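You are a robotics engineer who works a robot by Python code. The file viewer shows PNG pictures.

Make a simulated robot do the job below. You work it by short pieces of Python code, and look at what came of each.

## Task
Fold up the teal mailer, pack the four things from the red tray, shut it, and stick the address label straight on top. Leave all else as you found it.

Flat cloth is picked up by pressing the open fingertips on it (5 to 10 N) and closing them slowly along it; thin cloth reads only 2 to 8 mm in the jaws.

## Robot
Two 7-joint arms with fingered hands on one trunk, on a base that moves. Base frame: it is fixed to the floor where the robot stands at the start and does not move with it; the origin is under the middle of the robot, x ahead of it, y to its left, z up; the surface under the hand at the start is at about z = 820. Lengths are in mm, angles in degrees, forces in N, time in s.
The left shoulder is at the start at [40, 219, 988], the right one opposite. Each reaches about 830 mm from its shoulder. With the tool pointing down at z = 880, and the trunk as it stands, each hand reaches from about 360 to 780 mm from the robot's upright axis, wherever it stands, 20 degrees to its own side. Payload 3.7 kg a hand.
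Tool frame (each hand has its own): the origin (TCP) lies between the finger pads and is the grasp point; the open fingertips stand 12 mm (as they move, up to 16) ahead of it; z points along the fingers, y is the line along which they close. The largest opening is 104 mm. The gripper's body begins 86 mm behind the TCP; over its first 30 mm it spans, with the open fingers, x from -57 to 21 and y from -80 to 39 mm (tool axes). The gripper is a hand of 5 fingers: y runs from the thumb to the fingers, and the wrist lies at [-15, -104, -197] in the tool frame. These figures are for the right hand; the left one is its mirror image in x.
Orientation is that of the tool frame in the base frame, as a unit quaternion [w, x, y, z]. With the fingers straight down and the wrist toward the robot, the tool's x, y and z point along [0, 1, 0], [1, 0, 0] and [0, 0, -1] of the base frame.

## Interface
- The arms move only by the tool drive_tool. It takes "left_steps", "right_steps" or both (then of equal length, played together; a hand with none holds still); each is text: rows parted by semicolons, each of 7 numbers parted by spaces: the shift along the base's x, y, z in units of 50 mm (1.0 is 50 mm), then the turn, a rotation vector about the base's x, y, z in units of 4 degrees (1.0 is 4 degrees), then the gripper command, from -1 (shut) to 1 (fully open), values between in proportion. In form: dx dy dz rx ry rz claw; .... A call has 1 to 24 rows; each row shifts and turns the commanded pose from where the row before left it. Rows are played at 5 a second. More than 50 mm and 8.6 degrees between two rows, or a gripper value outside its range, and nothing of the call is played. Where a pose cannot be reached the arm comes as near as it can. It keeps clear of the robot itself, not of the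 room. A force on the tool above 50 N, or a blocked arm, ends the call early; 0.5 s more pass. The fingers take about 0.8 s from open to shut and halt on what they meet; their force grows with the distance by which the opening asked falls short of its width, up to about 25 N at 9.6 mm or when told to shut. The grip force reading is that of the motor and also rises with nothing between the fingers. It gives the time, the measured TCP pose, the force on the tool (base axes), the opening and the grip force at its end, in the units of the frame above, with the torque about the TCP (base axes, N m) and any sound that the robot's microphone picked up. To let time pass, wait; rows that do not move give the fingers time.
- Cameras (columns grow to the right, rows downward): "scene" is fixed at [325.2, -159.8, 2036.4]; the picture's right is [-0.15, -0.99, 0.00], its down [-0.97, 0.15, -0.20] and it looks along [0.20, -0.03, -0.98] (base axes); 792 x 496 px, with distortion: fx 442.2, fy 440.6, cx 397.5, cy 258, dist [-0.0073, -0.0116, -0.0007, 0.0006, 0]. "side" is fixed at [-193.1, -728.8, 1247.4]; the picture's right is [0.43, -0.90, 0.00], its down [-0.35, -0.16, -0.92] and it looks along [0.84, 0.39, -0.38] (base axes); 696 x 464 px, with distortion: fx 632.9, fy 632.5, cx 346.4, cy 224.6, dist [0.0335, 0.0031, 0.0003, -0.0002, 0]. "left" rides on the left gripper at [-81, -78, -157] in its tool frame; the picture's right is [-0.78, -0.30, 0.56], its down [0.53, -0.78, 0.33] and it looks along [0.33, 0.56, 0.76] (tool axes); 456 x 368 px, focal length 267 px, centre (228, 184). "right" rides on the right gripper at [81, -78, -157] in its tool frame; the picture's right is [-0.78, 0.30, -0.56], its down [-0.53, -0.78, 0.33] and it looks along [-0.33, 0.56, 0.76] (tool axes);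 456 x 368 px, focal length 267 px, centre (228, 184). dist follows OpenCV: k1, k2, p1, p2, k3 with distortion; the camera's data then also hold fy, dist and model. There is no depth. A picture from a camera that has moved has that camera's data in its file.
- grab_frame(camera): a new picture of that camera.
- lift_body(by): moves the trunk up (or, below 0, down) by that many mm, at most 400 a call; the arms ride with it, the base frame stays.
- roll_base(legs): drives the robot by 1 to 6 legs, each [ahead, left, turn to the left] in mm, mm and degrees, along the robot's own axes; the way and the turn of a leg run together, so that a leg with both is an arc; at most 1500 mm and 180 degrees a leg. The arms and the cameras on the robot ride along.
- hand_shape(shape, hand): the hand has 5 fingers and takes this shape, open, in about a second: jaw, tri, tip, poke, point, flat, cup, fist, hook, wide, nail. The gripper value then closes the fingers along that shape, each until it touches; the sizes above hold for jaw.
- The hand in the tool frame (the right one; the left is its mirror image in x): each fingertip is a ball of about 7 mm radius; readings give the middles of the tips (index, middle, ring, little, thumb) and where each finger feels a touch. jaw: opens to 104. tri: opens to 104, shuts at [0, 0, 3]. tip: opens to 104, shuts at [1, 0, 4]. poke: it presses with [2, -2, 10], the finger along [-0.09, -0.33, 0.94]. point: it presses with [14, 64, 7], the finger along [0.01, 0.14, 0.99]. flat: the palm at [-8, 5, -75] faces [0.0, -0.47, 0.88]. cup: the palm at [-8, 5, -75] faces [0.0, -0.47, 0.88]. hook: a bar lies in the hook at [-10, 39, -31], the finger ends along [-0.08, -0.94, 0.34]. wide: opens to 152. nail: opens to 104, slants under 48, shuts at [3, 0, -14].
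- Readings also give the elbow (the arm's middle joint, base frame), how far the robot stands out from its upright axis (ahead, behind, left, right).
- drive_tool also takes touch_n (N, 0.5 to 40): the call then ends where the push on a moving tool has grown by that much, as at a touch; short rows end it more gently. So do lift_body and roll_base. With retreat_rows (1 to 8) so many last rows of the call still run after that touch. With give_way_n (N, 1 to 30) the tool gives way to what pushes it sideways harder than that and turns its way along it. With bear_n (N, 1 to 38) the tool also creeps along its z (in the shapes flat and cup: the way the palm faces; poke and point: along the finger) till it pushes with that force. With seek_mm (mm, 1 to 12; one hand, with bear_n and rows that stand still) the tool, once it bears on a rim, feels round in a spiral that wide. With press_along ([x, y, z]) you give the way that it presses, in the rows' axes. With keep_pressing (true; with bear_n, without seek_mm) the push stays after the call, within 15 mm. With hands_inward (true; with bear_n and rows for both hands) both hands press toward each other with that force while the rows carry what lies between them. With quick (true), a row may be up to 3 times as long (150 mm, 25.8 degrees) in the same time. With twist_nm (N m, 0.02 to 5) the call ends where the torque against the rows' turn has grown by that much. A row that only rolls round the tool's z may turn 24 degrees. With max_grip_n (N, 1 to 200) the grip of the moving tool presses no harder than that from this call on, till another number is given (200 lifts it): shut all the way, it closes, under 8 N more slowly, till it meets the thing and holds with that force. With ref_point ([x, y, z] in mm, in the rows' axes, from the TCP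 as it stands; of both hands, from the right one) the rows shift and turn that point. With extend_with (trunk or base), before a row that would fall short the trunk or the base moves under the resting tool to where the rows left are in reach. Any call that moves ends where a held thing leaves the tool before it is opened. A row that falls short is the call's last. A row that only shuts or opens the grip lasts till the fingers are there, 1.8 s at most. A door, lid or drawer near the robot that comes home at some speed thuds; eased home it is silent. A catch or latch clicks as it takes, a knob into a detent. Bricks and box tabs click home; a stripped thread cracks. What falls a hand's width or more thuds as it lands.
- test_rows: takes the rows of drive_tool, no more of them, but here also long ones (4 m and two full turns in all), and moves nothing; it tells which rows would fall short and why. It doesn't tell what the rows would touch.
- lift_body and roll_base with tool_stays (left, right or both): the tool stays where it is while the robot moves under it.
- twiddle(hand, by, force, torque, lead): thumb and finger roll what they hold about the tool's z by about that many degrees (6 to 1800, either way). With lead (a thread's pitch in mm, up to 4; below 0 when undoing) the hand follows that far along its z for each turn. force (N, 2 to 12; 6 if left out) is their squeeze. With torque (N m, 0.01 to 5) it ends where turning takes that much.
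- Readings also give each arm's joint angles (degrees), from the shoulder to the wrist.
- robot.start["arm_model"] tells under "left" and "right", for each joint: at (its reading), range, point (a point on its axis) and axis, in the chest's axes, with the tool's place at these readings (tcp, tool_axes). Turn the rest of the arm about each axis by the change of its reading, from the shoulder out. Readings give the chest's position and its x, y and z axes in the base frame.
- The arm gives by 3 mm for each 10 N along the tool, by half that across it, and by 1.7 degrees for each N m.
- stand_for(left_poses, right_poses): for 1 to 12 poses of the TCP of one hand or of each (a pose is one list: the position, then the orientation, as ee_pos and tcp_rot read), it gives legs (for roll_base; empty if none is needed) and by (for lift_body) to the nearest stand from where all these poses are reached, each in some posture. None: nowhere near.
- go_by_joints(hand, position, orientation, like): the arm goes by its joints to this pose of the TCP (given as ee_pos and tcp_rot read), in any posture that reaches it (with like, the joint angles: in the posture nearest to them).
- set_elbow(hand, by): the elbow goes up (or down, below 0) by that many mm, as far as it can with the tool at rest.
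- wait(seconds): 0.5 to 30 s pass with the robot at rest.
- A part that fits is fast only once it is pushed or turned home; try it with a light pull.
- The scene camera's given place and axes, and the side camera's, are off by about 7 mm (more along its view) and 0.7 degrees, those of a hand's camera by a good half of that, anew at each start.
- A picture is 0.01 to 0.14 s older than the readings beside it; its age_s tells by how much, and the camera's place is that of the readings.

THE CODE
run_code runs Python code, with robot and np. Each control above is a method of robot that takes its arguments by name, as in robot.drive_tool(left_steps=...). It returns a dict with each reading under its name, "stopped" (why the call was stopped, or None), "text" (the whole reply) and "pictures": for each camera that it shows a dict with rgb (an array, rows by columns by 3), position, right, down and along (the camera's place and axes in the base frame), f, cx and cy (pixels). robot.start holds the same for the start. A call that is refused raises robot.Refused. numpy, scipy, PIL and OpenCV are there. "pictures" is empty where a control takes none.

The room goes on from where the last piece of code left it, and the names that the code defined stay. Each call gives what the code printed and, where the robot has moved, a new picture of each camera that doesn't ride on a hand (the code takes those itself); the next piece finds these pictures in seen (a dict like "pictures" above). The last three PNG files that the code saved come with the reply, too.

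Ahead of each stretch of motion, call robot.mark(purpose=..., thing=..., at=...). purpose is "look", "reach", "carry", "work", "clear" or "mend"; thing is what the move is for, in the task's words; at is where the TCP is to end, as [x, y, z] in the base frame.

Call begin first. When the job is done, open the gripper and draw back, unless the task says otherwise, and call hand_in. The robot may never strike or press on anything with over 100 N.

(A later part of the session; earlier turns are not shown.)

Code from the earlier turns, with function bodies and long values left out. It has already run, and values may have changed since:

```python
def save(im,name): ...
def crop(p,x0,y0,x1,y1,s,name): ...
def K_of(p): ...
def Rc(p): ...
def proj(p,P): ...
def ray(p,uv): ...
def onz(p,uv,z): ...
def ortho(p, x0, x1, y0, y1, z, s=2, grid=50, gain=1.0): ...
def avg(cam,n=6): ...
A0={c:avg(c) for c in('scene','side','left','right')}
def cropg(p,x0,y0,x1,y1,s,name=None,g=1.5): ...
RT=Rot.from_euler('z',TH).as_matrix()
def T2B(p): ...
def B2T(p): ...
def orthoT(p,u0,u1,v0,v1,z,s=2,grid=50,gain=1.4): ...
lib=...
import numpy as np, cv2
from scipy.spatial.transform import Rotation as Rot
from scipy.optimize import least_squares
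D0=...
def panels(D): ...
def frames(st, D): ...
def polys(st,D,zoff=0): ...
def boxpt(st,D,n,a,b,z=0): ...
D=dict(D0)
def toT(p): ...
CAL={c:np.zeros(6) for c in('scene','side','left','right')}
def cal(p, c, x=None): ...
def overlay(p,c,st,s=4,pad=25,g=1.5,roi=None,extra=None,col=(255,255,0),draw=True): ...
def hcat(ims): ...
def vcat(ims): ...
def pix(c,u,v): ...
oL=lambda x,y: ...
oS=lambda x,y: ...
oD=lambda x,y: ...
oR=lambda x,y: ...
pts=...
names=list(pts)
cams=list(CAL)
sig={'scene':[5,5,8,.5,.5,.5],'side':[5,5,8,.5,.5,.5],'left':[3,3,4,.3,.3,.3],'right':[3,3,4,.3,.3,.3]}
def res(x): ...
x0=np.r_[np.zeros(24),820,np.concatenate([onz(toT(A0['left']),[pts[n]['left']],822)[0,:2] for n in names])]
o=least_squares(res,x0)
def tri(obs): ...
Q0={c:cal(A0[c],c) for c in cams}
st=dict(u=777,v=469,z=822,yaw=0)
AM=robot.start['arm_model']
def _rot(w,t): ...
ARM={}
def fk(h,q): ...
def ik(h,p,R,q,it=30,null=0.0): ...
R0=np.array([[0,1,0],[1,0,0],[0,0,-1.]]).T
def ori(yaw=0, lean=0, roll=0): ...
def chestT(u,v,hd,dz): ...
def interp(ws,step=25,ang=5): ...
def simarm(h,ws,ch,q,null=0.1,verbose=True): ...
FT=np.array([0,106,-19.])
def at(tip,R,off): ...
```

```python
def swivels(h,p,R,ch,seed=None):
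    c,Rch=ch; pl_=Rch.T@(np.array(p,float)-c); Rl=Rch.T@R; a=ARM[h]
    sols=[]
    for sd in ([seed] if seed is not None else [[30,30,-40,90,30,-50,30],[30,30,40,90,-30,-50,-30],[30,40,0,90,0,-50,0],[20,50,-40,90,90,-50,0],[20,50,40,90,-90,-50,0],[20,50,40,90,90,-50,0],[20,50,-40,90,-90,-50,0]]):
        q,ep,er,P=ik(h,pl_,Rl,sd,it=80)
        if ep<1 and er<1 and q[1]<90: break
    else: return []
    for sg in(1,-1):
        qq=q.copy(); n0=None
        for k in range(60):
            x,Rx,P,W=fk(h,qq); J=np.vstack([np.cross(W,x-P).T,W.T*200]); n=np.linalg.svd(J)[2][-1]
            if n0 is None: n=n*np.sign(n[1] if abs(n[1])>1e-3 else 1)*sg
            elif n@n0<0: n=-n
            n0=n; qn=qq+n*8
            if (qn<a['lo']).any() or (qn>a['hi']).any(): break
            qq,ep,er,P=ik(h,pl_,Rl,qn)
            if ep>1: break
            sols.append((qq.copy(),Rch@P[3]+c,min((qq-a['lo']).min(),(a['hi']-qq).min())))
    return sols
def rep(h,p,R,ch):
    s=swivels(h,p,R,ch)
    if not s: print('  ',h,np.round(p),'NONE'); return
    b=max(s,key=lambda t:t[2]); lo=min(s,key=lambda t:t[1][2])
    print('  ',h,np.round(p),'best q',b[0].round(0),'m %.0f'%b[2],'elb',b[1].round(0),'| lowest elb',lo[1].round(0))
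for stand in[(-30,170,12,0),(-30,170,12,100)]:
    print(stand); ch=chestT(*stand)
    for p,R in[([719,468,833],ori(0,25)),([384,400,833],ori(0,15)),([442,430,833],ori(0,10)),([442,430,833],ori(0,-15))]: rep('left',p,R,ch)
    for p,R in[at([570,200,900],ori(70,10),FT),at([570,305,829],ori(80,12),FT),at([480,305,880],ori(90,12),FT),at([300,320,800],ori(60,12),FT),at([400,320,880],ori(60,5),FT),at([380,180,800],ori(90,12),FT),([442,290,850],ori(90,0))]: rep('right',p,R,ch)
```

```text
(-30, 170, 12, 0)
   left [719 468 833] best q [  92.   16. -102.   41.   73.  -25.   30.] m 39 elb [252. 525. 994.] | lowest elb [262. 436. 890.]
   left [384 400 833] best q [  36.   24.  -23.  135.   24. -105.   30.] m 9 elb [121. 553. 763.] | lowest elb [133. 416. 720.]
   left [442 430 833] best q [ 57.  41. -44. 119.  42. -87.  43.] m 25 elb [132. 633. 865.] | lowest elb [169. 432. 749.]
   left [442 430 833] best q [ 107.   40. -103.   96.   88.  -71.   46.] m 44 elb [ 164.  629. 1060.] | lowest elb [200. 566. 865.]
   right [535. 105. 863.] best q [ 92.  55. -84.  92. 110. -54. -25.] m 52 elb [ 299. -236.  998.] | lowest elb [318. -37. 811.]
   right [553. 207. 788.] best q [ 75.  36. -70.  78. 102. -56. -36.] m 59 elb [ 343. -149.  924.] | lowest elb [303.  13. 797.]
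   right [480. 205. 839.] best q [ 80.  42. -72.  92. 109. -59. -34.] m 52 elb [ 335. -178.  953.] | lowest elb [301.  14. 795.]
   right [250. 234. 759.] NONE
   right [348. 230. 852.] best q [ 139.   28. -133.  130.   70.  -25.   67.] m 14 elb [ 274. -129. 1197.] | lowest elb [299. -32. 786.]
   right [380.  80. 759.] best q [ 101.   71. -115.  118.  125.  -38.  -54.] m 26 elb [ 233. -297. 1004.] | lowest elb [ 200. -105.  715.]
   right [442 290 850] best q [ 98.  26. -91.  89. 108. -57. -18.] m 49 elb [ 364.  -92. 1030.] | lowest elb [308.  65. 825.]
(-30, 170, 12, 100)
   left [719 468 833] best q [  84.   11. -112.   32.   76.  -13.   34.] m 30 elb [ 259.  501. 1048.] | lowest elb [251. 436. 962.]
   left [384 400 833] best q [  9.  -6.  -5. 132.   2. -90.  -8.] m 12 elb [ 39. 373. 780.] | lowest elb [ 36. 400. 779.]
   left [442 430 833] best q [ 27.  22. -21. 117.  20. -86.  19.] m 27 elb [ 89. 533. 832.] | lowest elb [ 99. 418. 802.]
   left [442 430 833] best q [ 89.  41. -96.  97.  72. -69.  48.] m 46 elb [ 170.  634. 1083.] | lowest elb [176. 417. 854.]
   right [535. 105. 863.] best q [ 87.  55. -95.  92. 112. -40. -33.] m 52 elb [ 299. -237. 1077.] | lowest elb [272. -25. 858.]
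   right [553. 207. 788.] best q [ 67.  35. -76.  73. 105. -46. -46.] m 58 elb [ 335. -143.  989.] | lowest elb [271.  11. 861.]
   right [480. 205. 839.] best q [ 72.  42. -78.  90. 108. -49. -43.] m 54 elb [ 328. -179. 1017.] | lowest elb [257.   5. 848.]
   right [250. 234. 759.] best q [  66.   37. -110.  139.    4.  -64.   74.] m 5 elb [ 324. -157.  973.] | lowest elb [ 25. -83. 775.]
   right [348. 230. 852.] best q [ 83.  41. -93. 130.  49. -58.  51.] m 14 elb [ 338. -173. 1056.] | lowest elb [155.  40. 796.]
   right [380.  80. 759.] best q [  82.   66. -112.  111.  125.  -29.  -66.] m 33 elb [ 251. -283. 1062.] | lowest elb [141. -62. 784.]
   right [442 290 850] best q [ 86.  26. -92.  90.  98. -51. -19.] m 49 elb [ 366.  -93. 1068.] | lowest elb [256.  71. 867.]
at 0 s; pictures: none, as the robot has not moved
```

```python
cur=dict(robot.start)
def q2R(q): return Rot.from_quat([q[1],q[2],q[3],q[0]]).as_matrix()
def R2q(R): q=Rot.from_matrix(R).as_quat(); return [float(q[3]),float(q[0]),float(q[1]),float(q[2])]
def pose(h): return B2T(cur[h+'_ee_pos']),RT.T@q2R(cur[h+'_tcp_rot'])
def tipsT(h): p,R=pose(h); return p+np.array(cur[h+'_fingertips'])@R.T
def chest(): return B2T(cur['chest position']),RT.T@np.array(cur['chest axes']).T
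def ypr(R):
    e=Rot.from_matrix(R@R0.T).as_euler('ZYX',degrees=True); return np.array([e[0],-e[1],e[2]])
KNOWN=set(robot.start)
def upd(r,hs=('left','right'),quiet=False):
    for k in list(cur):
        if 'touch' in k and k not in r: cur.pop(k)
    cur.update({k:v for k,v in r.items() if k!='pictures'})
    if quiet and not r.get('stopped'): return r
    print('t=%.1f'%cur['time'],'STOP: '+str(r['stopped']) if r.get('stopped') else '',{k:v for k,v in r.items() if k not in KNOWN})
    for h in hs:
        p,R=pose(h)
        print(' ',h[0],'p',p.round(1),'ypr',ypr(R).round(1),'F',B2T(cur[h+'_contact_force']).round(1),'w',cur[h+'_gripper_width'],'g',cur[h+'_grasp_force'],'elb',B2T(cur[h+'_elbow']).round(0),'q',np.round(cur[h+'_joint angles']).astype(int).tolist())
    return r
def mark(purpose,thing,pT): robot.mark(purpose=purpose,thing=thing,at=[float(x) for x in T2B(pT).round(0)])
np.set_printoptions(suppress=True,linewidth=200)
stand=(-55,170,10,100); ch=chestT(*stand)
for p,R in[at([719,468,829],ori(0,5),FT),at([389,405,829],ori(0,-14),FT),at([445,440,829],ori(0,-14),FT),at([445,440,829],ori(0,-44),FT)]: rep('left',p,R,ch)
for p,R in[at([570,305,829],ori(80,12),FT),at([480,305,880],ori(90,12),FT),at([315,320,800],ori(85,12),FT),at([400,320,880],ori(85,5),FT),at([380,180,800],ori(90,12),FT),([442,290,850],ori(90,0))]: rep('right',p,R,ch)
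d=T2B([stand[0],stand[1],0]); print(d)
```

```text
left [615. 468. 801.] best q [ 80.  24. -91.  53.  67. -42.  28.] m 47 elb [ 214.  556. 1037.] | lowest elb [213. 433. 920.]
   left [282. 405. 836.] best q [  44.   46.  -45.  132.   52. -102.   53.] m 12 elb [ 75. 640. 933.] | lowest elb [ 72. 586. 868.]
   left [338. 440. 836.] best q [ 61.  53. -62. 119.  59. -87.  49.] m 25 elb [ 86. 664. 997.] | lowest elb [ 90. 562. 860.]
   left [356. 440. 889.] best q [ 108.   35. -116.   85.  111.  -83.   34.] m 31 elb [ 172.  603. 1165.] | lowest elb [ 177.  600. 1019.]
   right [553. 207. 788.] best q [ 70.  27. -76.  61. 110. -49. -54.] m 50 elb [ 314. -118.  992.] | lowest elb [264.   4. 888.]
   right [480. 205. 839.] best q [ 68.  35. -68.  81. 104. -58. -47.] m 57 elb [ 300. -156.  992.] | lowest elb [244.  13. 867.]
   right [306. 221. 759.] best q [  83.   42. -115.  118.   55.  -19.   19.] m 26 elb [ 297. -191. 1051.] | lowest elb [ 75. -10. 776.]
   right [391. 216. 852.] best q [  91.   40. -100.  106.   98.  -39.  -14.] m 38 elb [ 305. -181. 1088.] | lowest elb [199.  25. 832.]
   right [380.  80. 759.] best q [ 71.  62. -96. 104. 121. -37. -64.] m 40 elb [ 223. -277. 1033.] | lowest elb [137. -41. 792.]
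   right [442 290 850] best q [ 83.  21. -87.  81.  99. -55. -26.] m 44 elb [ 334.  -81. 1054.] | lowest elb [239.  73. 885.]
[ 20.75974869 177.46558211   0.        ]
at 0 s; pictures: none, as the robot has not moved
```

```python
mark('reach','teal mailer',[615,468,830])
upd(robot.roll_base(legs=[[-21,182,-14.6]]))
upd(robot.lift_body(by=100))
upd(robot.hand_shape(shape='flat',hand='left'),quiet=True)
r=upd(robot.hand_shape(shape='flat',hand='right'))
print(r['text'])
```

```text
t=2.1  {}
  l p [ 458.1  324.2 1031.6] ypr [ 9.7 -0.1 -0.1] F [ 0.2  0.3 -0.6] w 103.6 g 0.1 elb [ 229.  485. 1021.] q [93, 11, -45, 81, 47, -115, 46]
  r p [ 339.8 -107.1 1115. ] ypr [ 9.7 -0.1  0.1] F [ 0.  -1.   0.1] w 103.5 g 0.0 elb [  29. -295. 1180.] q [11, 126, 29, 103, 121, -81, 27]
t=3.9  {}
  l p [ 457.9  324.9 1131.3] ypr [ 9.7 -0.1 -0.1] F [ 0.2  0.4 -0.1] w 103.6 g 0.1 elb [ 230.  488. 1121.] q [93, 11, -45, 81, 47, -115, 46]
  r p [ 340.6 -107.6 1214.2] ypr [ 9.7 -0.1  0.1] F [0.1 0.2 0.6] w 103.5 g 0.1 elb [  29. -297. 1281.] q [11, 126, 29, 103, 120, -81, 27]
t=5.7  {}
  l p [ 457.6  325.  1131.5] ypr [ 9.7 -0.1 -0.1] F [ 0.9 -0.3  0. ] w 0.2 g 0.1 elb [ 230.  488. 1121.] q [93, 11, -45, 81, 47, -115, 46]
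  r p [ 341.3 -107.2 1214.8] ypr [ 9.6 -0.1  0.1] F [-0.2 -0.1  0.4] w 0.0 g 0.1 elb [  29. -294. 1281.] q [10, 126, 29, 103, 121, -81, 27]
time: 5.7
left_ee_pos: [551.4, 105.0, 1131.5]
left_tcp_rot: [0.0, 0.793, 0.61, -0.001]
left_contact_force: [0.7, -0.6, 0.0]
left_torque: [0.0, 0.02, 0.03]
left_gripper_width: 0.2
left_grasp_force: 0.1
left_shape: flat
left_fingertips: [[-10.4, 93.5, -20.7], [10.3, 106.2, -19.4], [33.0, 97.3, -23.7], [53.8, 73.0, -32.7], [-40.1, 57.5, -46.4]]
left_joint angles: [93.4, 11.2, -44.7, 80.9, 47.0, -115.1, 45.9]
left_elbow: [412.4, 347.9, 1121.3]
right_ee_pos: [265.7, -239.5, 1214.8]
right_tcp_rot: [-0.001, 0.793, 0.609, 0.0]
right_contact_force: [-0.2, 0.0, 0.4]
right_torque: [0.0, 0.02, -0.02]
right_gripper_width: 0.0
right_grasp_force: 0.1
right_shape: flat
right_fingertips: [[10.8, 93.6, -20.5], [-10.1, 100.4, -13.6], [-32.0, 92.3, -18.5], [-53.5, 72.4, -31.9], [46.4, 53.2, -46.6]]
right_joint angles: [10.5, 125.9, 28.7, 102.8, 120.6, -81.0, 27.4]
right_elbow: [-96.3, -279.1, 1281.4]
trunk travel left (down, up): [-325.0, 146.0]
robot x, y, heading: [2.5, 181.9, -15.0]
stands out: [666.0, 387.0, 341.0, 550.0]
chest position: [3.9, 179.7, 1089.6]
chest axes: [[0.9667, -0.2558, -0.0012], [0.2558, 0.9667, 0.0014], [0.0008, -0.0017, 1.0]]
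at 6 s; pictures: scene, side
```

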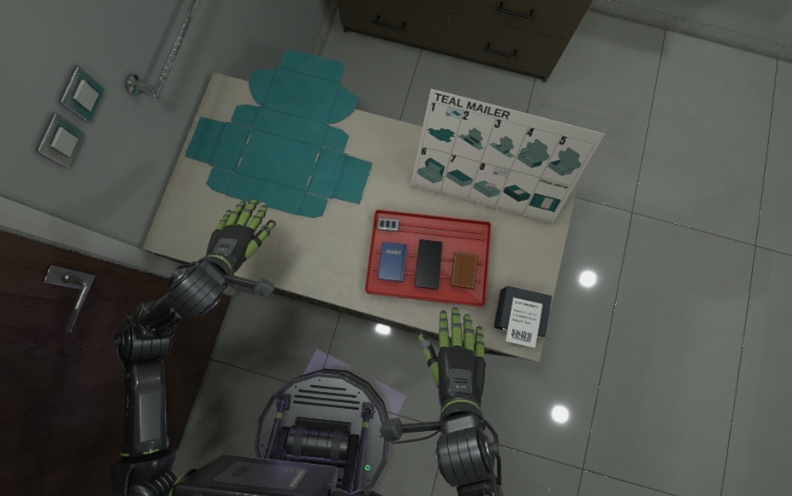

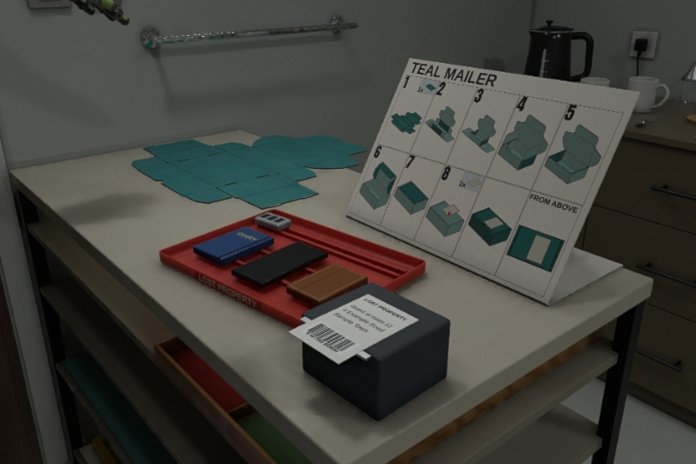

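```python
GR={'left':1.0,'right':1.0}
def mkpath(h,wps,off=np.zeros(3),start=None,ease=True,amax=7.0,smooth=0):
    # wps: (point, R, mm per row[, grip]) for the tool point off; returns TCP poses, one per row
    p,R=pose(h) if start is None else start
    P=[p+R@off]; Rs=[R]; G=[GR[h]]; T=[0.]
    for w in wps:
        pt=np.array(w[0],float); Rn=Rs[-1] if w[1] is None else w[1]; sp=w[2]; g=w[3] if len(w)>3 else G[-1]
        ang=np.degrees(Rot.from_matrix(Rn@Rs[-1].T).magnitude())
        dt=max(np.linalg.norm(pt-P[-1])/sp,ang/amax,np.linalg.norm((pt-Rn@off)-(P[-1]-Rs[-1]@off))/44,abs(g-G[-1])/0.5,0.05)
        P.append(pt);Rs.append(Rn);G.append(g);T.append(T[-1]+dt)
    T=np.array(T); e=1.0 if ease and T[-1]>2 else 0
    n=int(np.ceil(T[-1]+e)); w=np.ones(n)
    if e: w[0]=w[-1]=0.5
    ts=np.cumsum(w)/w.sum()*T[-1]
    def ev(t):
        t=min(max(t,0),T[-1]); i=min(np.searchsorted(T,t,side='right')-1,len(T)-2); f=(t-T[i])/(T[i+1]-T[i])
        return P[i]+(P[i+1]-P[i])*f,Rot.from_rotvec(Rot.from_matrix(Rs[i+1]@Rs[i].T).as_rotvec()*f).as_matrix()@Rs[i],G[i]+(G[i+1]-G[i])*f
    out=[]
    for t in ts:
        pt,Rn,g=ev(t)
        if smooth:
            d=min(smooth,t,T[-1]-t); pt=np.mean([ev(t+k*d/2)[0] for k in(-2,-1,0,1,2)],0)
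        out.append((pt-Rn@off,Rn,g))
    return [(p,R,GR[h])]+out
def rows_of(path):
    rows=[]
    for (p0,r0,_),(p1,r1,g) in zip(path[:-1],path[1:]):
        rows.append(np.r_[T2B(p1-p0)/50,T2B(np.degrees(Rot.from_matrix(r1@r0.T).as_rotvec()))/4,np.clip(g,-1,1)])
    return rows
fmt=lambda rows:'; '.join(' '.join('%.4f'%x for x in r) for r in rows)
def drive(left=None,right=None,hold=0,quiet=False,**kw):
    RR={h:rows_of(p) for h,p in(('left',left),('right',right)) if p is not None}
    n=max(len(v) for v in RR.values())+hold
    for h in RR: RR[h]+=[np.r_[np.zeros(6),RR[h][-1][6]]]*(n-len(RR[h]))
    k=int(np.ceil(n/24)); cuts=[round(i*n/k) for i in range(k+1)]
    for a,b in zip(cuts[:-1],cuts[1:]):
        r=robot.drive_tool(**{h+'_steps':fmt(v[a:b]) for h,v in RR.items()},**kw)
        for h in RR: GR[h]=float(RR[h][b-1][6])
        upd(r,hs=tuple(RR),quiet=quiet or (b<n))
        if r.get('stopped'): break
    return r
def test(left=None,right=None):
    RR={h:rows_of(p) for h,p in(('left',left),('right',right)) if p is not None}
    for h,v in RR.items():
        k=int(np.ceil(len(v)/24)); path=left if h=='left' else right
        if k>1: v=rows_of(path[::k]+([path[-1]] if (len(path)-1)%k else []))[:24]
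        print(h,len(v),robot.test_rows(**{h+'_steps':fmt(v)})['text'])
def rel(h,d,n=1,g=None):
    p,R=pose(h); g=GR[h] if g is None else g
    return [(p+np.array(d,float)*i/n,R,g) for i in range(n+1)]
def grab(n=3,cams=('scene','side','left','right')): return {c:avg(c,n) for c in cams}
A1=grab()
st=dict(u=776,v=468.5,z=822,yaw=-0.4)
save(hcat([overlay(A1['left'],'left',st,2,roi=(0,0,456,368)),overlay(A1['right'],'right',st,2,roi=(0,0,456,368))]),'a.png')
save(hcat([cropg(A1['scene'],180,180,300,320,6),cropg(A1['scene'],380,295,510,450,6)]),'b.png')
FL=np.array([10.3,106.2,-19.4]); FR=np.array([-10.3,106.2,-19.4])
pL=mkpath('left',[([715,478,880],ori(10,5),40),([721,478,838],ori(10,5),20)],FL,smooth=1)
test(left=pL)
ch=chest(); p,R=at([540,170,930],ori(80,5),FR); rep('right',p,R,ch)
```

```text
left 12 every row is in reach
left fingertips at the last pose, as now bent (base frame): [[834.0, 118.0, 839.0], [853.0, 136.0, 839.0], [849.0, 160.0, 843.0], [830.0, 186.0, 850.0], [790.0, 99.0, 862.0]]
   right [512.  69. 901.] best q [ 83.  47. -80.  77. 114. -64. -47.] m 50 elb [ 266. -222. 1068.] | lowest elb [269. -46. 915.]
at 6 s; pictures: scene, side, a.png, b.png
```

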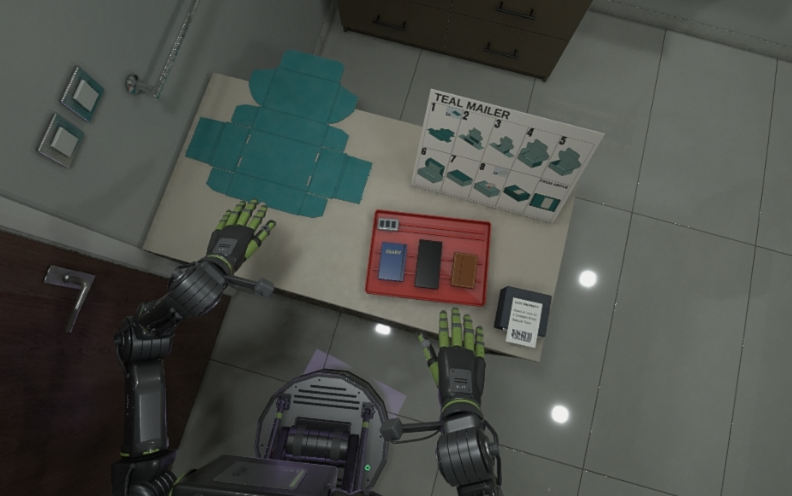

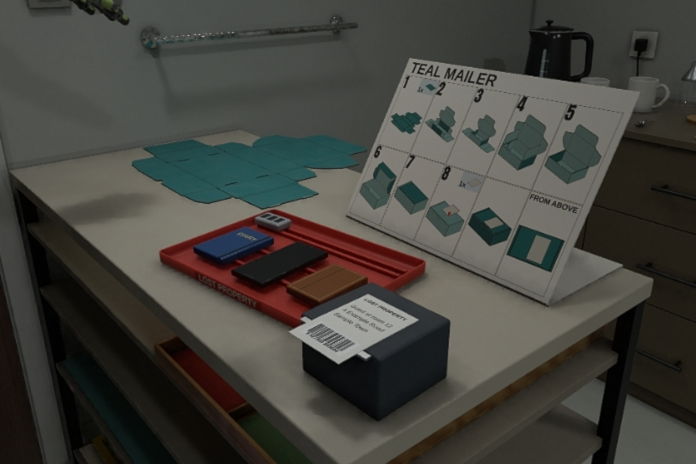

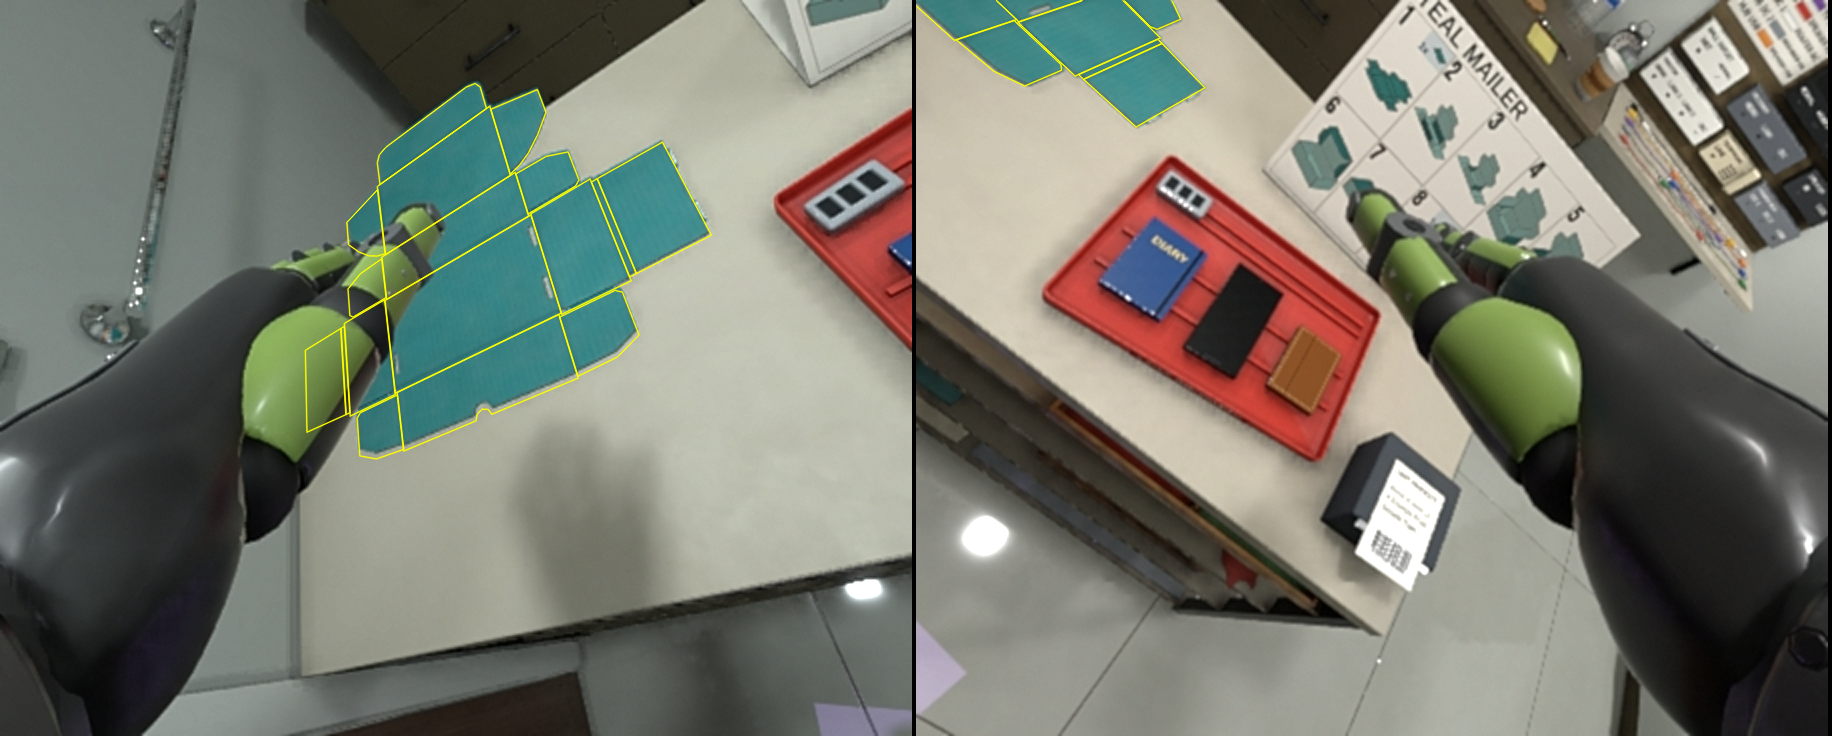

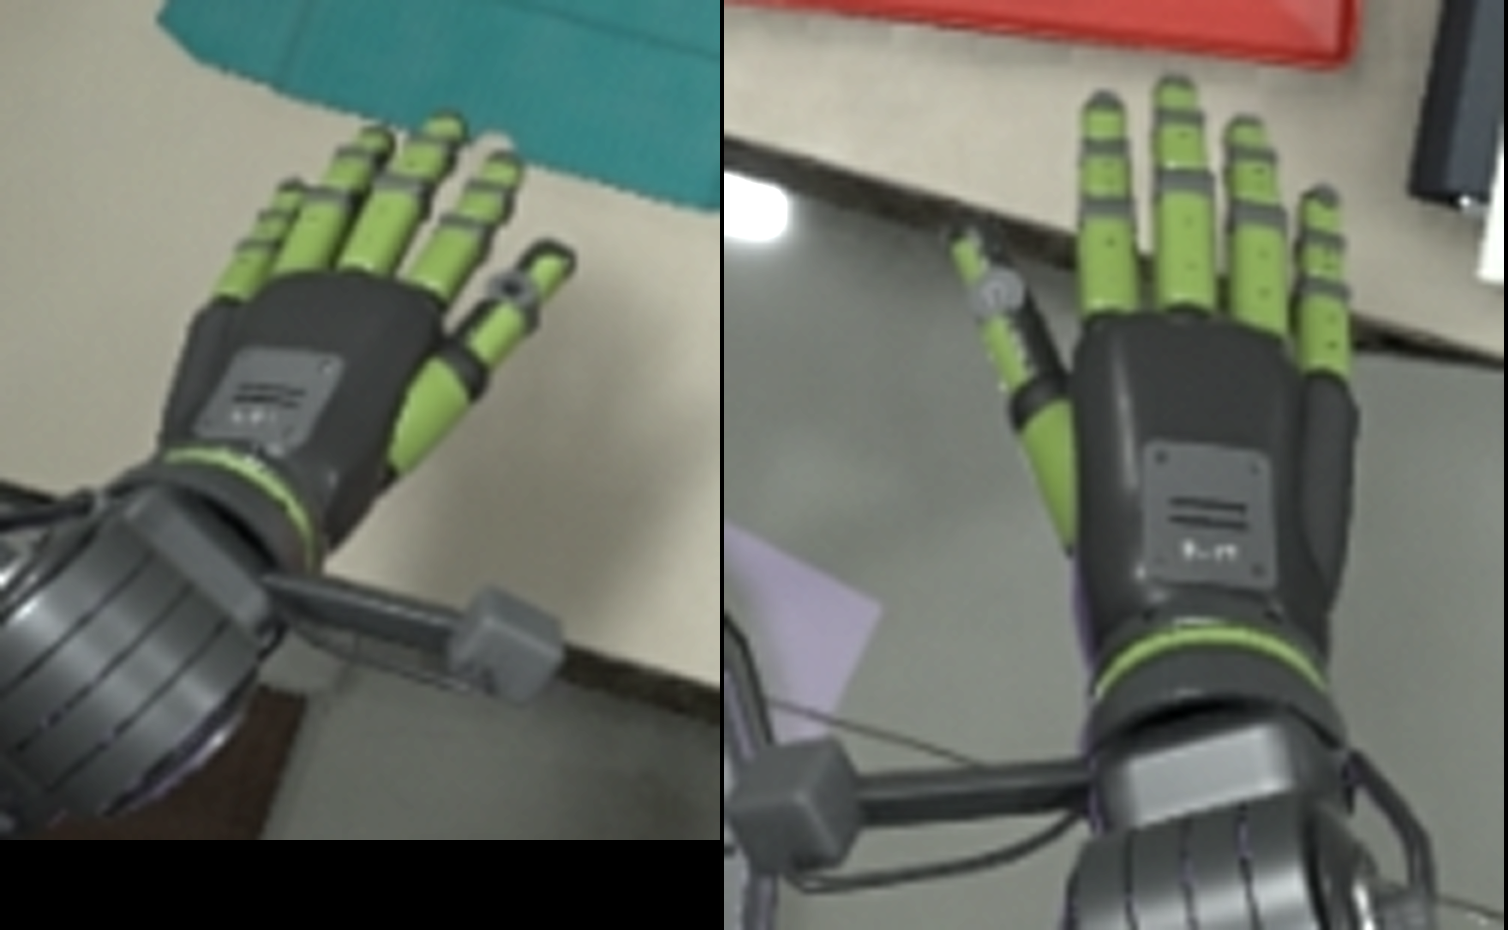

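```python
from scipy.ndimage import map_coordinates
def teal(rgb):
    f=rgb.astype(np.float32); return (np.minimum(f[...,1],f[...,2])-f[...,0])
def samples(D,step=7):
    out=[]
    for n,(par,pt,ax,poly) in panels(D).items():
        poly=np.array(poly,float)
        for i in range(len(poly)):
            a,b=poly[i],poly[(i+1)%len(poly)]; L=np.linalg.norm(b-a); k=int(L//step)
            for j in range(k): out.append((n,i,(j+0.5)/k))
    return out
def samp_pts(st,D,S,tan=False):
    PP=polys(st,D,-0.7); A=np.array([PP[n][i] for n,i,f in S]); B=np.array([PP[n][(i+1)%len(PP[n])] for n,i,f in S]); f=np.array([s[2] for s in S])[:,None]
    X=A+(B-A)*f
    return (X,(B-A)/np.linalg.norm(B-A,axis=1,keepdims=True)) if tan else X
def matches(p,q,st,D,rng=4):
    S=samples(D); X,Tn=samp_pts(st,D,S,True); uv=proj(q,X); t=proj(q,X+Tn)-uv; t/=np.linalg.norm(t,axis=1,keepdims=True)+1e-9; nr=np.c_[-t[:,1],t[:,0]]
    h,w=p['rgb'].shape[:2]; m=np.zeros((h*2,w*2),np.uint8)
    for n,v in polys(st,D,-0.7).items():
        v=proj(q,v)
        if (v>-5000).all() and np.abs(v).max()<1e4: cv2.fillPoly(m,[np.round((v*2+0.5)*16).astype(np.int32)],1,cv2.LINE_8,4)
    m=cv2.morphologyEx(m,cv2.MORPH_CLOSE,np.ones((5,5),np.uint8))
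    ins=lambda u:map_coordinates(m,[u[:,1]*2+.5,u[:,0]*2+.5],order=0)>0
    a,b=ins(uv+nr*1.5),ins(uv-nr*1.5); ok=(a!=b)&(uv[:,0]>6)&(uv[:,0]<w-7)&(uv[:,1]>6)&(uv[:,1]<h-7)
    nr[a]*=-1; ok&=~ins(uv+nr*4)
    Tl=teal(p['rgb']); Y=p['rgb'].astype(np.float32); s=np.arange(-rng-2.5,rng+2.51,0.25); out=[]
    for i in np.where(ok)[0]:
        c=uv[i]+s[:,None]*nr[i]; pr=map_coordinates(Tl,[c[:,1],c[:,0]],order=1,mode='nearest')
        d=pr[:-8]-pr[8:]; sc=s[4:-4]; k=np.argmax(d*np.exp(-(sc/(2.0*rng))**2))
        if k<4 or k>len(d)-5: continue
        hi,lo=pr[k-3:k+1].mean(),pr[k+8:k+12].mean()
        if hi<12 or lo>0.35*hi or hi-lo<12: continue
        co=c[min(k+13,len(c)-1)]; o=Y[int(np.clip(round(co[1]),0,h-1)),int(np.clip(round(co[0]),0,w-1))]
        if o.max()<52 or o[1]>1.35*o[2]: continue
        seg=pr[k:k+9]; mid=(hi+lo)/2; j=np.where((seg[:-1]>=mid)&(seg[1:]<mid))[0]
        if len(j)==0: continue
        j=j[0]; e=s[k+j]+0.25*(seg[j]-mid)/(seg[j]-seg[j+1])
        out.append((S[i],uv[i]+e*nr[i],nr[i]))
    return out
def mres(q,st,D,M):
    if not M: return np.zeros(0)
    uv=proj(q,samp_pts(st,D,[m[0] for m in M])); return ((uv-np.array([m[1] for m in M]))*np.array([m[2] for m in M])).sum(1)
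def fit(A,st,free,cams=None,rngs=(8,4,2.5),prior=None,verbose=True):
    st=dict(st); cams=cams or list(A); Q={c:cal(A[c],c) for c in cams}; x00=np.array([st.get(k,0.) for k in free],float)
    sg=np.array([(prior or {}).get(k,10.) for k in free])
    for rg in rngs:
        M={c:matches(A[c],Q[c],st,D,rg) for c in cams}
        def rs(x):
            s2=dict(st); s2.update(zip(free,x)); return np.concatenate([mres(Q[c],s2,D,M[c]) for c in cams]+[(x-x00)/sg])
        o=least_squares(rs,[st.get(k,0.) for k in free],loss='soft_l1',f_scale=0.5); st.update(zip(free,map(float,o.x)))
    sd=np.sqrt(np.diag(np.linalg.inv(o.jac.T@o.jac)))
    if verbose: print(' '.join('%s=%.1f(%.1f)'%(k,st[k],s) for k,s in zip(free,sd)),{c:(len(M[c]),round(float(np.median(np.abs(mres(Q[c],st,D,M[c])))),2) if M[c] else None) for c in cams})
    return st
VIEWS=[(A0,c) for c in cams]+[(A1,c) for c in cams]
dk=['A','B','HF','HB','EL','LD','WL','TL','TB','HI','AI1']
st=dict(u=777,v=468.5,z=822,yaw=-0.4)
for it in range(2):
    MM=[matches(A[c],cal(A[c],c),st,D,3) for A,c in VIEWS]
    def unpack(x):
        s2=dict(u=x[24],v=x[25],z=x[26],yaw=x[27]); D2=dict(D); D2.update(zip(dk,x[28:28+len(dk)])); return s2,D2,x[28+len(dk):].reshape(-1,6)
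    def rs(x):
        s2,D2,nz=unpack(x); r=[x[6*i:6*i+6]/sig[c] for i,c in enumerate(cams)]+[[(x[26]-822)/1.5],(x[28:28+len(dk)]-[D0[k] for k in dk])/0.7,(nz/[.4,.4,.4,.05,.05,.05]).ravel()]
        for j,((A,c),M) in enumerate(zip(VIEWS,MM)):
            i=cams.index(c); r.append(mres(cal(A[c],c,x[6*i:6*i+6]+nz[j]*(c in('left','right'))),s2,D2,M)/0.7)
        return np.concatenate(r)
    o=least_squares(rs,np.r_[np.concatenate([CAL[c] for c in cams]),st['u'],st['v'],st['z'],st['yaw'],[D[k] for k in dk],np.zeros(48)],loss='soft_l1',max_nfev=12)
    st,D,nz=unpack(o.x)
    for i,c in enumerate(cams): CAL[c]=o.x[6*i:6*i+6]
print(st,{k:round(D[k],1) for k in dk}); print({c:CAL[c].round(2) for c in cams}); print(nz.round(2)[[2,3,6,7]])
print([(c,len(M),np.median(np.abs(mres(cal(A[c],c),st,D,M))).round(2)) for (A,c),M in zip(VIEWS,MM)])
Q1={c:cal(A1[c],c) for c in cams}
print('edge',onz(Q1['left'],[(152,337),(290,307),(455,277)],820).round(1))
```

```text
{'u': np.float64(777.7796149200287), 'v': np.float64(466.78257152578766), 'z': np.float64(822.1778413396121), 'yaw': np.float64(-0.5032375835858409)} {'A': np.float64(69.8), 'B': np.float64(113.7), 'HF': np.float64(76.7), 'HB': np.float64(76.2), 'EL': np.float64(67.1), 'LD': np.float64(140.0), 'WL': np.float64(64.7), 'TL': np.float64(68.9), 'TB': np.float64(97.7), 'HI': np.float64(72.7), 'AI1': np.float64(65.9)}
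{'scene': array([ 4.8 ,  0.13, -5.04, -0.83, -0.03,  0.24]), 'side': array([-1.43,  4.02,  3.22, -0.12, -0.18,  0.11]), 'left': array([ 0.59, -0.51, -1.44, -0.1 ,  0.05, -0.2 ]), 'right': array([ 0.41,  4.61, -0.26, -0.15,  0.11,  0.02])}
[[ 0.01 -0.37  0.21  0.04 -0.    0.05]
 [-0.03  0.2   0.09 -0.05  0.   -0.01]
 [-0.    0.35 -0.24 -0.05  0.   -0.07]
 [ 0.03 -0.14 -0.1   0.04  0.    0.02]]
[('scene', 275, np.float64(0.15)), ('side', 235, np.float64(0.14)), ('left', 172, np.float64(0.25)), ('right', 52, np.float64(0.33)), ('scene', 269, np.float64(0.15)), ('side', 267, np.float64(0.14)), ('left', 165, np.float64(0.24)), ('right', 72, np.float64(0.31))]
edge [[420.3 751.5 820. ]
 [420.7 416.1 820. ]
 [414.3 182.9 820. ]]
at 6 s; pictures: none, as the robot has not moved
```

```python
D=dict(D0); D['A']=71.0; D['WL']=66; D['TL']=69.5
st=dict(u=778,v=467,z=822,yaw=-0.5)
pL=mkpath('left',[([712,474,885],ori(10,5),40),([724,477,837],ori(10,5),22)],FL,smooth=1)
mark('reach','teal mailer',pL[-1][0]-[0,0,8])
drive(left=pL)
r=drive(left=rel('left',[0,0,-14],7),touch_n=3)
print(tipsT('left').round(1)); print(r['text'][:600])
```

```text
t=9.2  {"left joints allow a turn about the tool's z of": [30.0, -40.0]}
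  l p [621.3 449.3 809.9] ypr [10.1  4.7  0.1] F [0.8 0.5 0.3] w 0.2 g 0.0 elb [211. 496. 992.] q [69, 14, -57, 45, 37, -56, 29]
t=11.5 STOP: stopped in row 7 (left hand): the force on the tool changed by as much as was asked; the commanded pose now lies on the row's line, as far along as the tool got {'left_touch': [None, [10.0, 105.9, -14.4], None, None, None], "left joints allow a turn about the tool's z of": [30.0, -40.0], 'stopped in row 7 (left hand)': "the force on the tool changed by as much as was asked; the commanded pose now lies on the row's line, as far along as the tool got"}
  l p [621.3 449.3 797.9] ypr [10.1  5.5  0.2] F [0.6 0.4 0.4] w 0.2 g 0.1 elb [209. 495. 981.] q [68, 14, -57, 44, 36, -54, 30]
[[715.3 453.7 829.9]
 [722.2 478.7 828.5]
 [708.6 498.3 831. ]
 [681.8 515.  841.7]
 [679.5 418.  850.5]]
time: 11.5
left_ee_pos: [752.0, 149.9, 797.9]
left_tcp_rot: [0.037, 0.79, 0.612, 0.031]
left_contact_force: [0.7, 0.1, 0.4]
left_torque: [-0.01, -0.12, 0.01]
left_gripper_width: 0.2
left_grasp_force: 0.1
left_shape: flat
left_fingertips: [[-12.1, 95.9, -22.9], [11.3, 106.9, -20.4], [33.0, 97.3, -23.7], [54.2, 74.9, -36.6], [-40.9, 56.6, -47.5]]
left_touch: [-, [10.0, 105.9, -14.4], -, -, -]
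left_joint angles: [68.3, 13.7, -57.0, 44.4, 36.0, -54.3, 30.0]
left_elbow: [396.4, 363.4, 981.2]
right_ee_pos: [265.6, -239.5, 1215.0]
right_tcp_rot: [-0.001, 0.793, 0.61, 0.0]
right_contact_force: [-0.4,
at 11 s; pictures: scene, side
```

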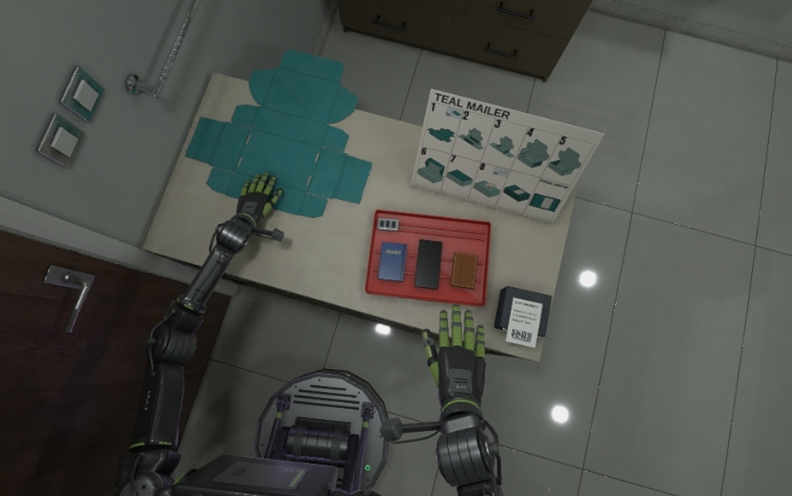

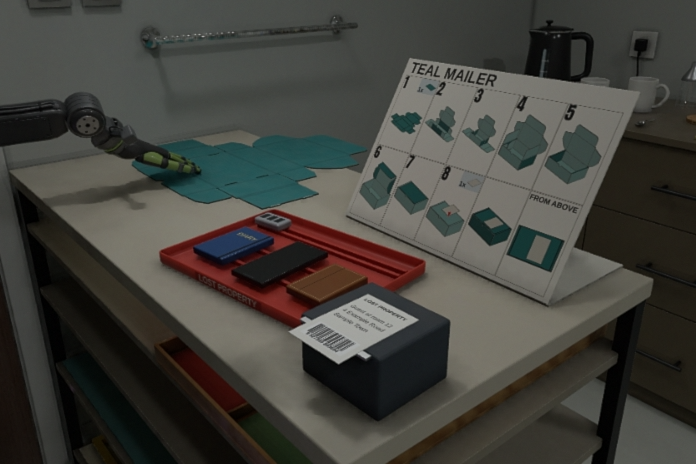

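```python
def tip(h,off): p,R=pose(h); return p+R@off
t0=tip('left',FL); print(t0)
pL=mkpath('left',[(t0+[-285,-62,0],ori(10,1),22)],FL)
pL=[pL[0]]*4+pL[1:]
mark('work','teal mailer',pL[-1][0])
r=drive(left=pL,bear_n=7,press_along=[0,0,-1])
print(tipsT('left').round(1))
A=grab()
st.update(u=778-285,v=467-62)
st=fit(A,st,['u','v','yaw'],rngs=(10,5,3))
```

```text
[721.76742235 477.64861514 827.47581715]
t=15.6  {'left_touch': [None, [11.8, 106.7, -15.7], None, None, None], "left joints allow a turn about the tool's z of": [240.0, -30.0]}
  l p [338.2 386.8 801.3] ypr [10.2  2.8  0.1] F [3.  0.9 9.2] w 0.2 g 0.1 elb [ 63. 615. 911.] q [42, 42, -55, 127, 24, -91, 63]
[[433.4 393.2 830.8]
 [440.2 416.3 827.9]
 [427.6 436.6 830.1]
 [400.4 453.  841.7]
 [398.8 356.1 851.5]]
u=520.4(1.4) v=431.5(1.0) yaw=-3.4(0.4) {'scene': (50, 1.45), 'side': (73, 1.04), 'left': (25, 1.87), 'right': (7, 1.05)}
at 16 s; pictures: scene, side
```

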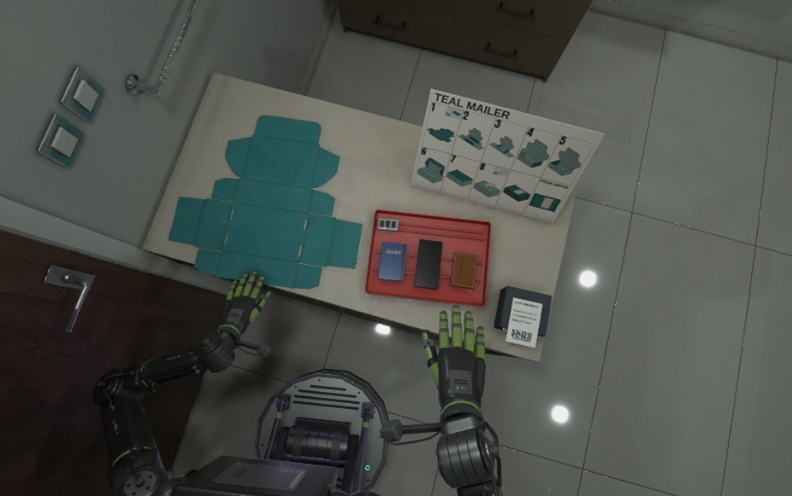

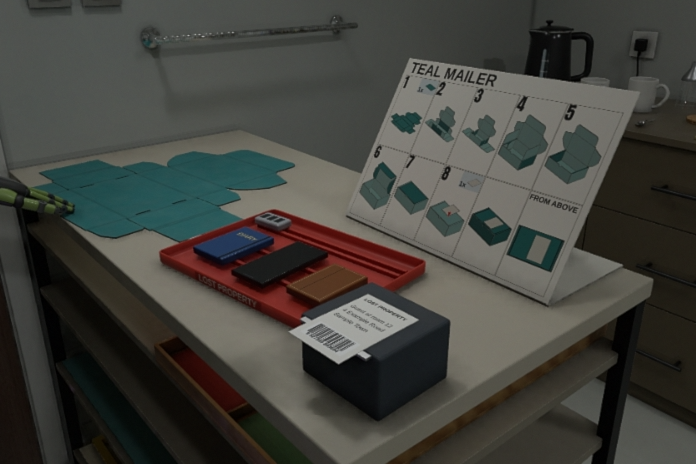

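```python
def maskfit(p,c,st,free,steps):
    # coarse: maximise overlap with the teal mask
    q=cal(p,c); Tm=teal(p['rgb'])>18; h,w=Tm.shape
    def sc(s):
        m=np.zeros((h,w),np.uint8)
        for n,v in polys(s,D).items():
            v=proj(q,v)
            if (v>-5000).all(): cv2.fillPoly(m,[np.round(v*16).astype(np.int32)],1,cv2.LINE_8,4)
        return (Tm&(m>0)).sum()-0.5*((m>0)&~Tm).sum()
    st=dict(st); b=sc(st)
    for f in(1,0.5,0.25,0.12):
        imp=True
        while imp:
            imp=False
            for k,d in zip(free,steps):
                for sg in(1,-1):
                    s2=dict(st); s2[k]=st.get(k,0)+sg*d*f; v=sc(s2)
                    if v>b: b,st,imp=v,s2,True
    return st
st=maskfit(A['scene'],'scene',st,['u','v','yaw'],[10,10,4])
st=fit(A,st,['u','v','yaw'],rngs=(5,3))
def inbox(p,st):
    P,M=frames(st,D); return (np.c_[np.atleast_2d(p),np.ones(len(np.atleast_2d(p)))]@np.linalg.inv(M['base']).T)[:,:3]
print(inbox(tipsT('left'),st).round(1))
save(hcat([overlay(A['scene'],'scene',st,4),overlay(A['left'],'left',st,2,roi=(0,0,456,368))]),'a.png')
```

```text
u=559.3(0.2) v=432.5(0.3) yaw=6.7(0.1) {'scene': (257, 0.32), 'side': (237, 0.23), 'left': (90, 1.31), 'right': (79, 0.26)}
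[[-129.6  -24.4    8.8]
 [-120.2   -2.3    5.9]
 [-130.4   19.4    8.1]
 [-155.5   38.8   19.7]
 [-168.3  -57.3   29.5]]
at 16 s; pictures: a.png
```

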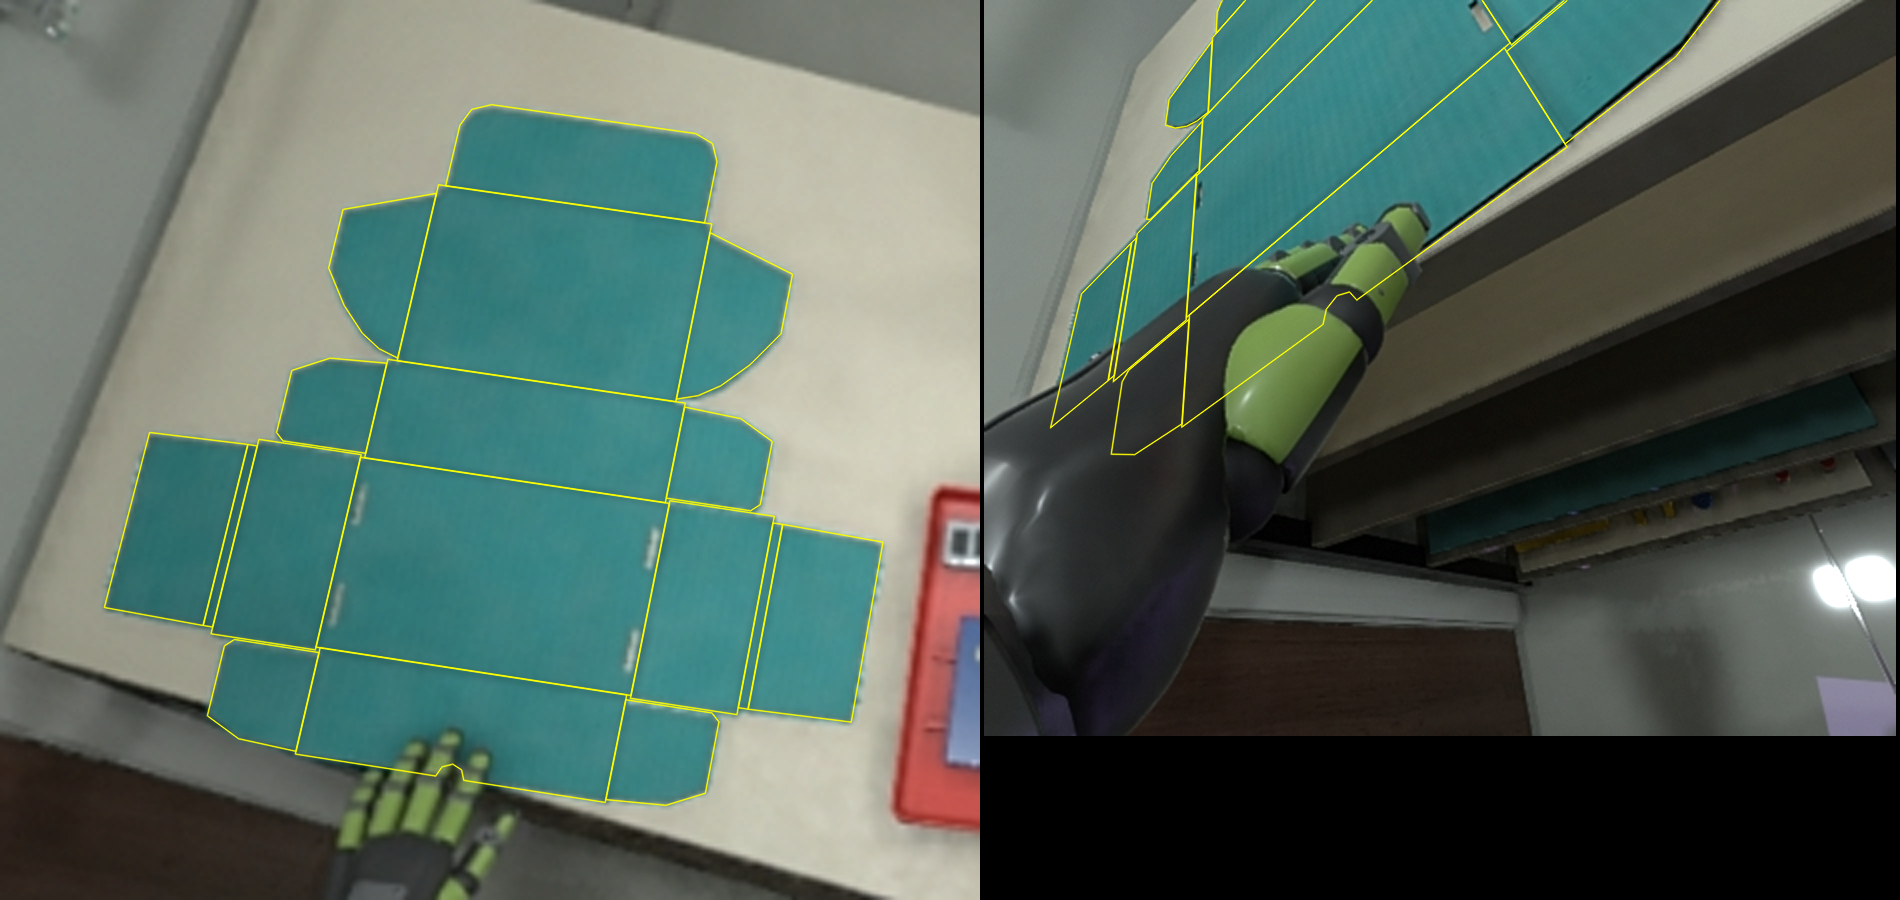

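```python
print(cur['left_fingertips'])
t0=tip('left',FL); tg=boxpt(st,D,'base',-53,8)
Rl=ori(7,13,-2.5)
pL=mkpath('left',[(t0+[6,0,14],None,14),([tg[0]-8,tg[1],841],Rl,22),([tg[0],tg[1],831],Rl,10)],FL,smooth=0.7)
mark('mend','teal mailer',pL[-1][0])
drive(left=pL)
r=drive(left=rel('left',[0,0,0],6),bear_n=10,press_along=[0,0,-1])
print(inbox(tipsT('left'),st).round(1))
```

```text
[[-10.5, 96.2, -24.8], [11.0, 106.8, -21.3], [33.2, 98.1, -23.9], [54.2, 74.9, -36.6], [-40.9, 56.6, -47.5]]
t=17.3  {'left_touch': [None, [10.7, 104.8, -14.4], None, None, None], "left joints allow a turn about the tool's z of": [220.0, -60.0]}
  l p [404.6 410.5 787.7] ypr [ 6.5 12.3 -2.6] F [-1.8 -1.1  5.6] w 0.2 g 0.1 elb [ 53. 618. 908.] q [39, 44, -53, 116, 18, -70, 58]
t=19.0  {'left_mean force': [-2.31, 0.02, 7.41], 'left_touch': [None, [11.9, 106.5, -15.4], [33.4, 97.3, -18.7], None, None], 'right_mean force': [-0.18, -0.03, -0.04], "left joints allow a turn about the tool's z of": [220.0, -80.0]}
  l p [405.8 410.3 784.8] ypr [ 6.6 12.8 -2.5] F [-1.4  0.2 10.5] w 0.2 g 0.1 elb [ 50. 620. 909.] q [38, 44, -53, 116, 17, -70, 58]
[[ -67.2  -15.5    9.4]
 [ -54.6    7.1    5. ]
 [ -64.3   29.9    6.4]
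 [ -89.5   51.4   12.8]
 [-110.8  -43.1   23.4]]
at 19 s; pictures: scene, side
```

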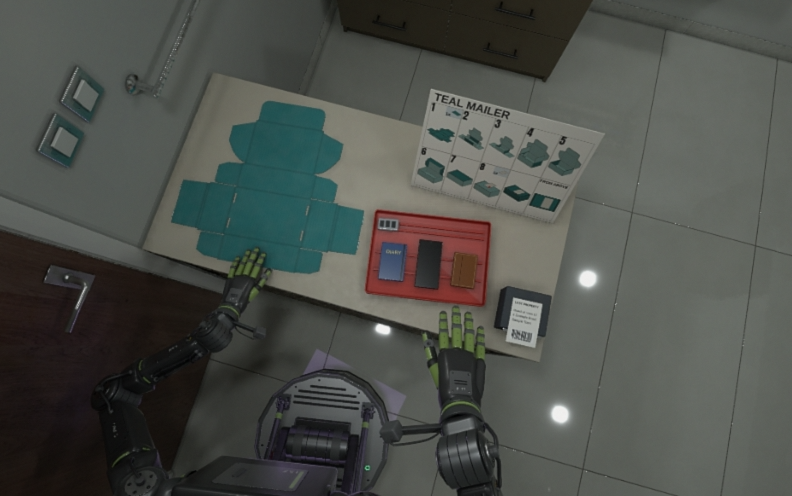

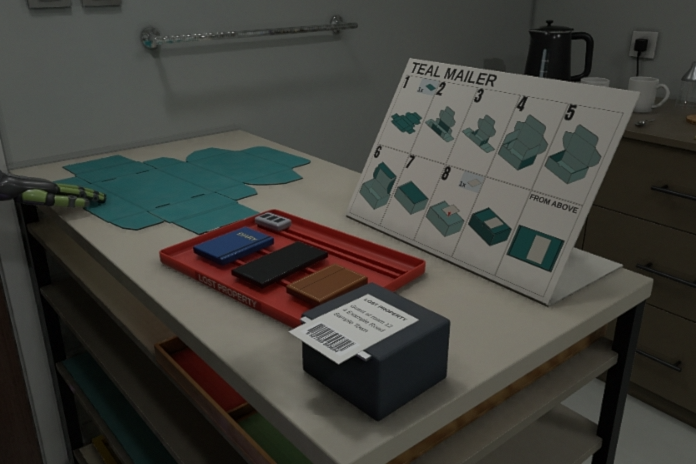

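```python
A=grab()
st=maskfit(A['scene'],'scene',st,['u','v','yaw'],[10,10,4])
st=fit(A,st,['u','v','yaw'],rngs=(5,3))
print(inbox(tipsT('left'),st).round(1)); print(cur['left_fingertips'])
for p,R,g in pL: print((p+R@FL).round(1),ypr(R).round(1))
save(hcat([overlay(A['scene'],'scene',st,3),cropg(A['side'],0,130,200,250,5),cropg(A['left'],0,0,456,368,1.5)]),'a.png')
```

```text
u=604.1(0.2) v=441.3(0.3) yaw=5.3(0.1) {'scene': (263, 0.24), 'side': (241, 0.22), 'left': (87, 1.34), 'right': (80, 0.56)}
[[-112.2  -21.8    9.4]
 [-100.2    1.1    5. ]
 [-110.4   23.7    6.4]
 [-136.2   44.6   12.8]
 [-155.1  -50.4   23.4]]
[[-12.3, 96.0, -25.4], [10.6, 107.3, -19.4], [33.2, 98.1, -23.9], [54.2, 74.9, -36.6], [-40.9, 56.6, -47.5]]
[439.8 415.5 826. ] [10.2  2.8  0.1]
[442.5 415.5 832.2] [10.2  2.8  0.1]
[454.6 418.8 839.3] [ 9.7  4.4 -0.3]
[473.8 425.6 840.5] [ 8.4  8.3 -1.4]
[492.  431.9 839.8] [ 7.2 12.3 -2.3]
[502.7 434.3 834.8] [ 7.  13.  -2.5]
[505.8 434.3 831. ] [ 7.  13.  -2.5]
at 19 s; pictures: none, as the robot has not moved
```

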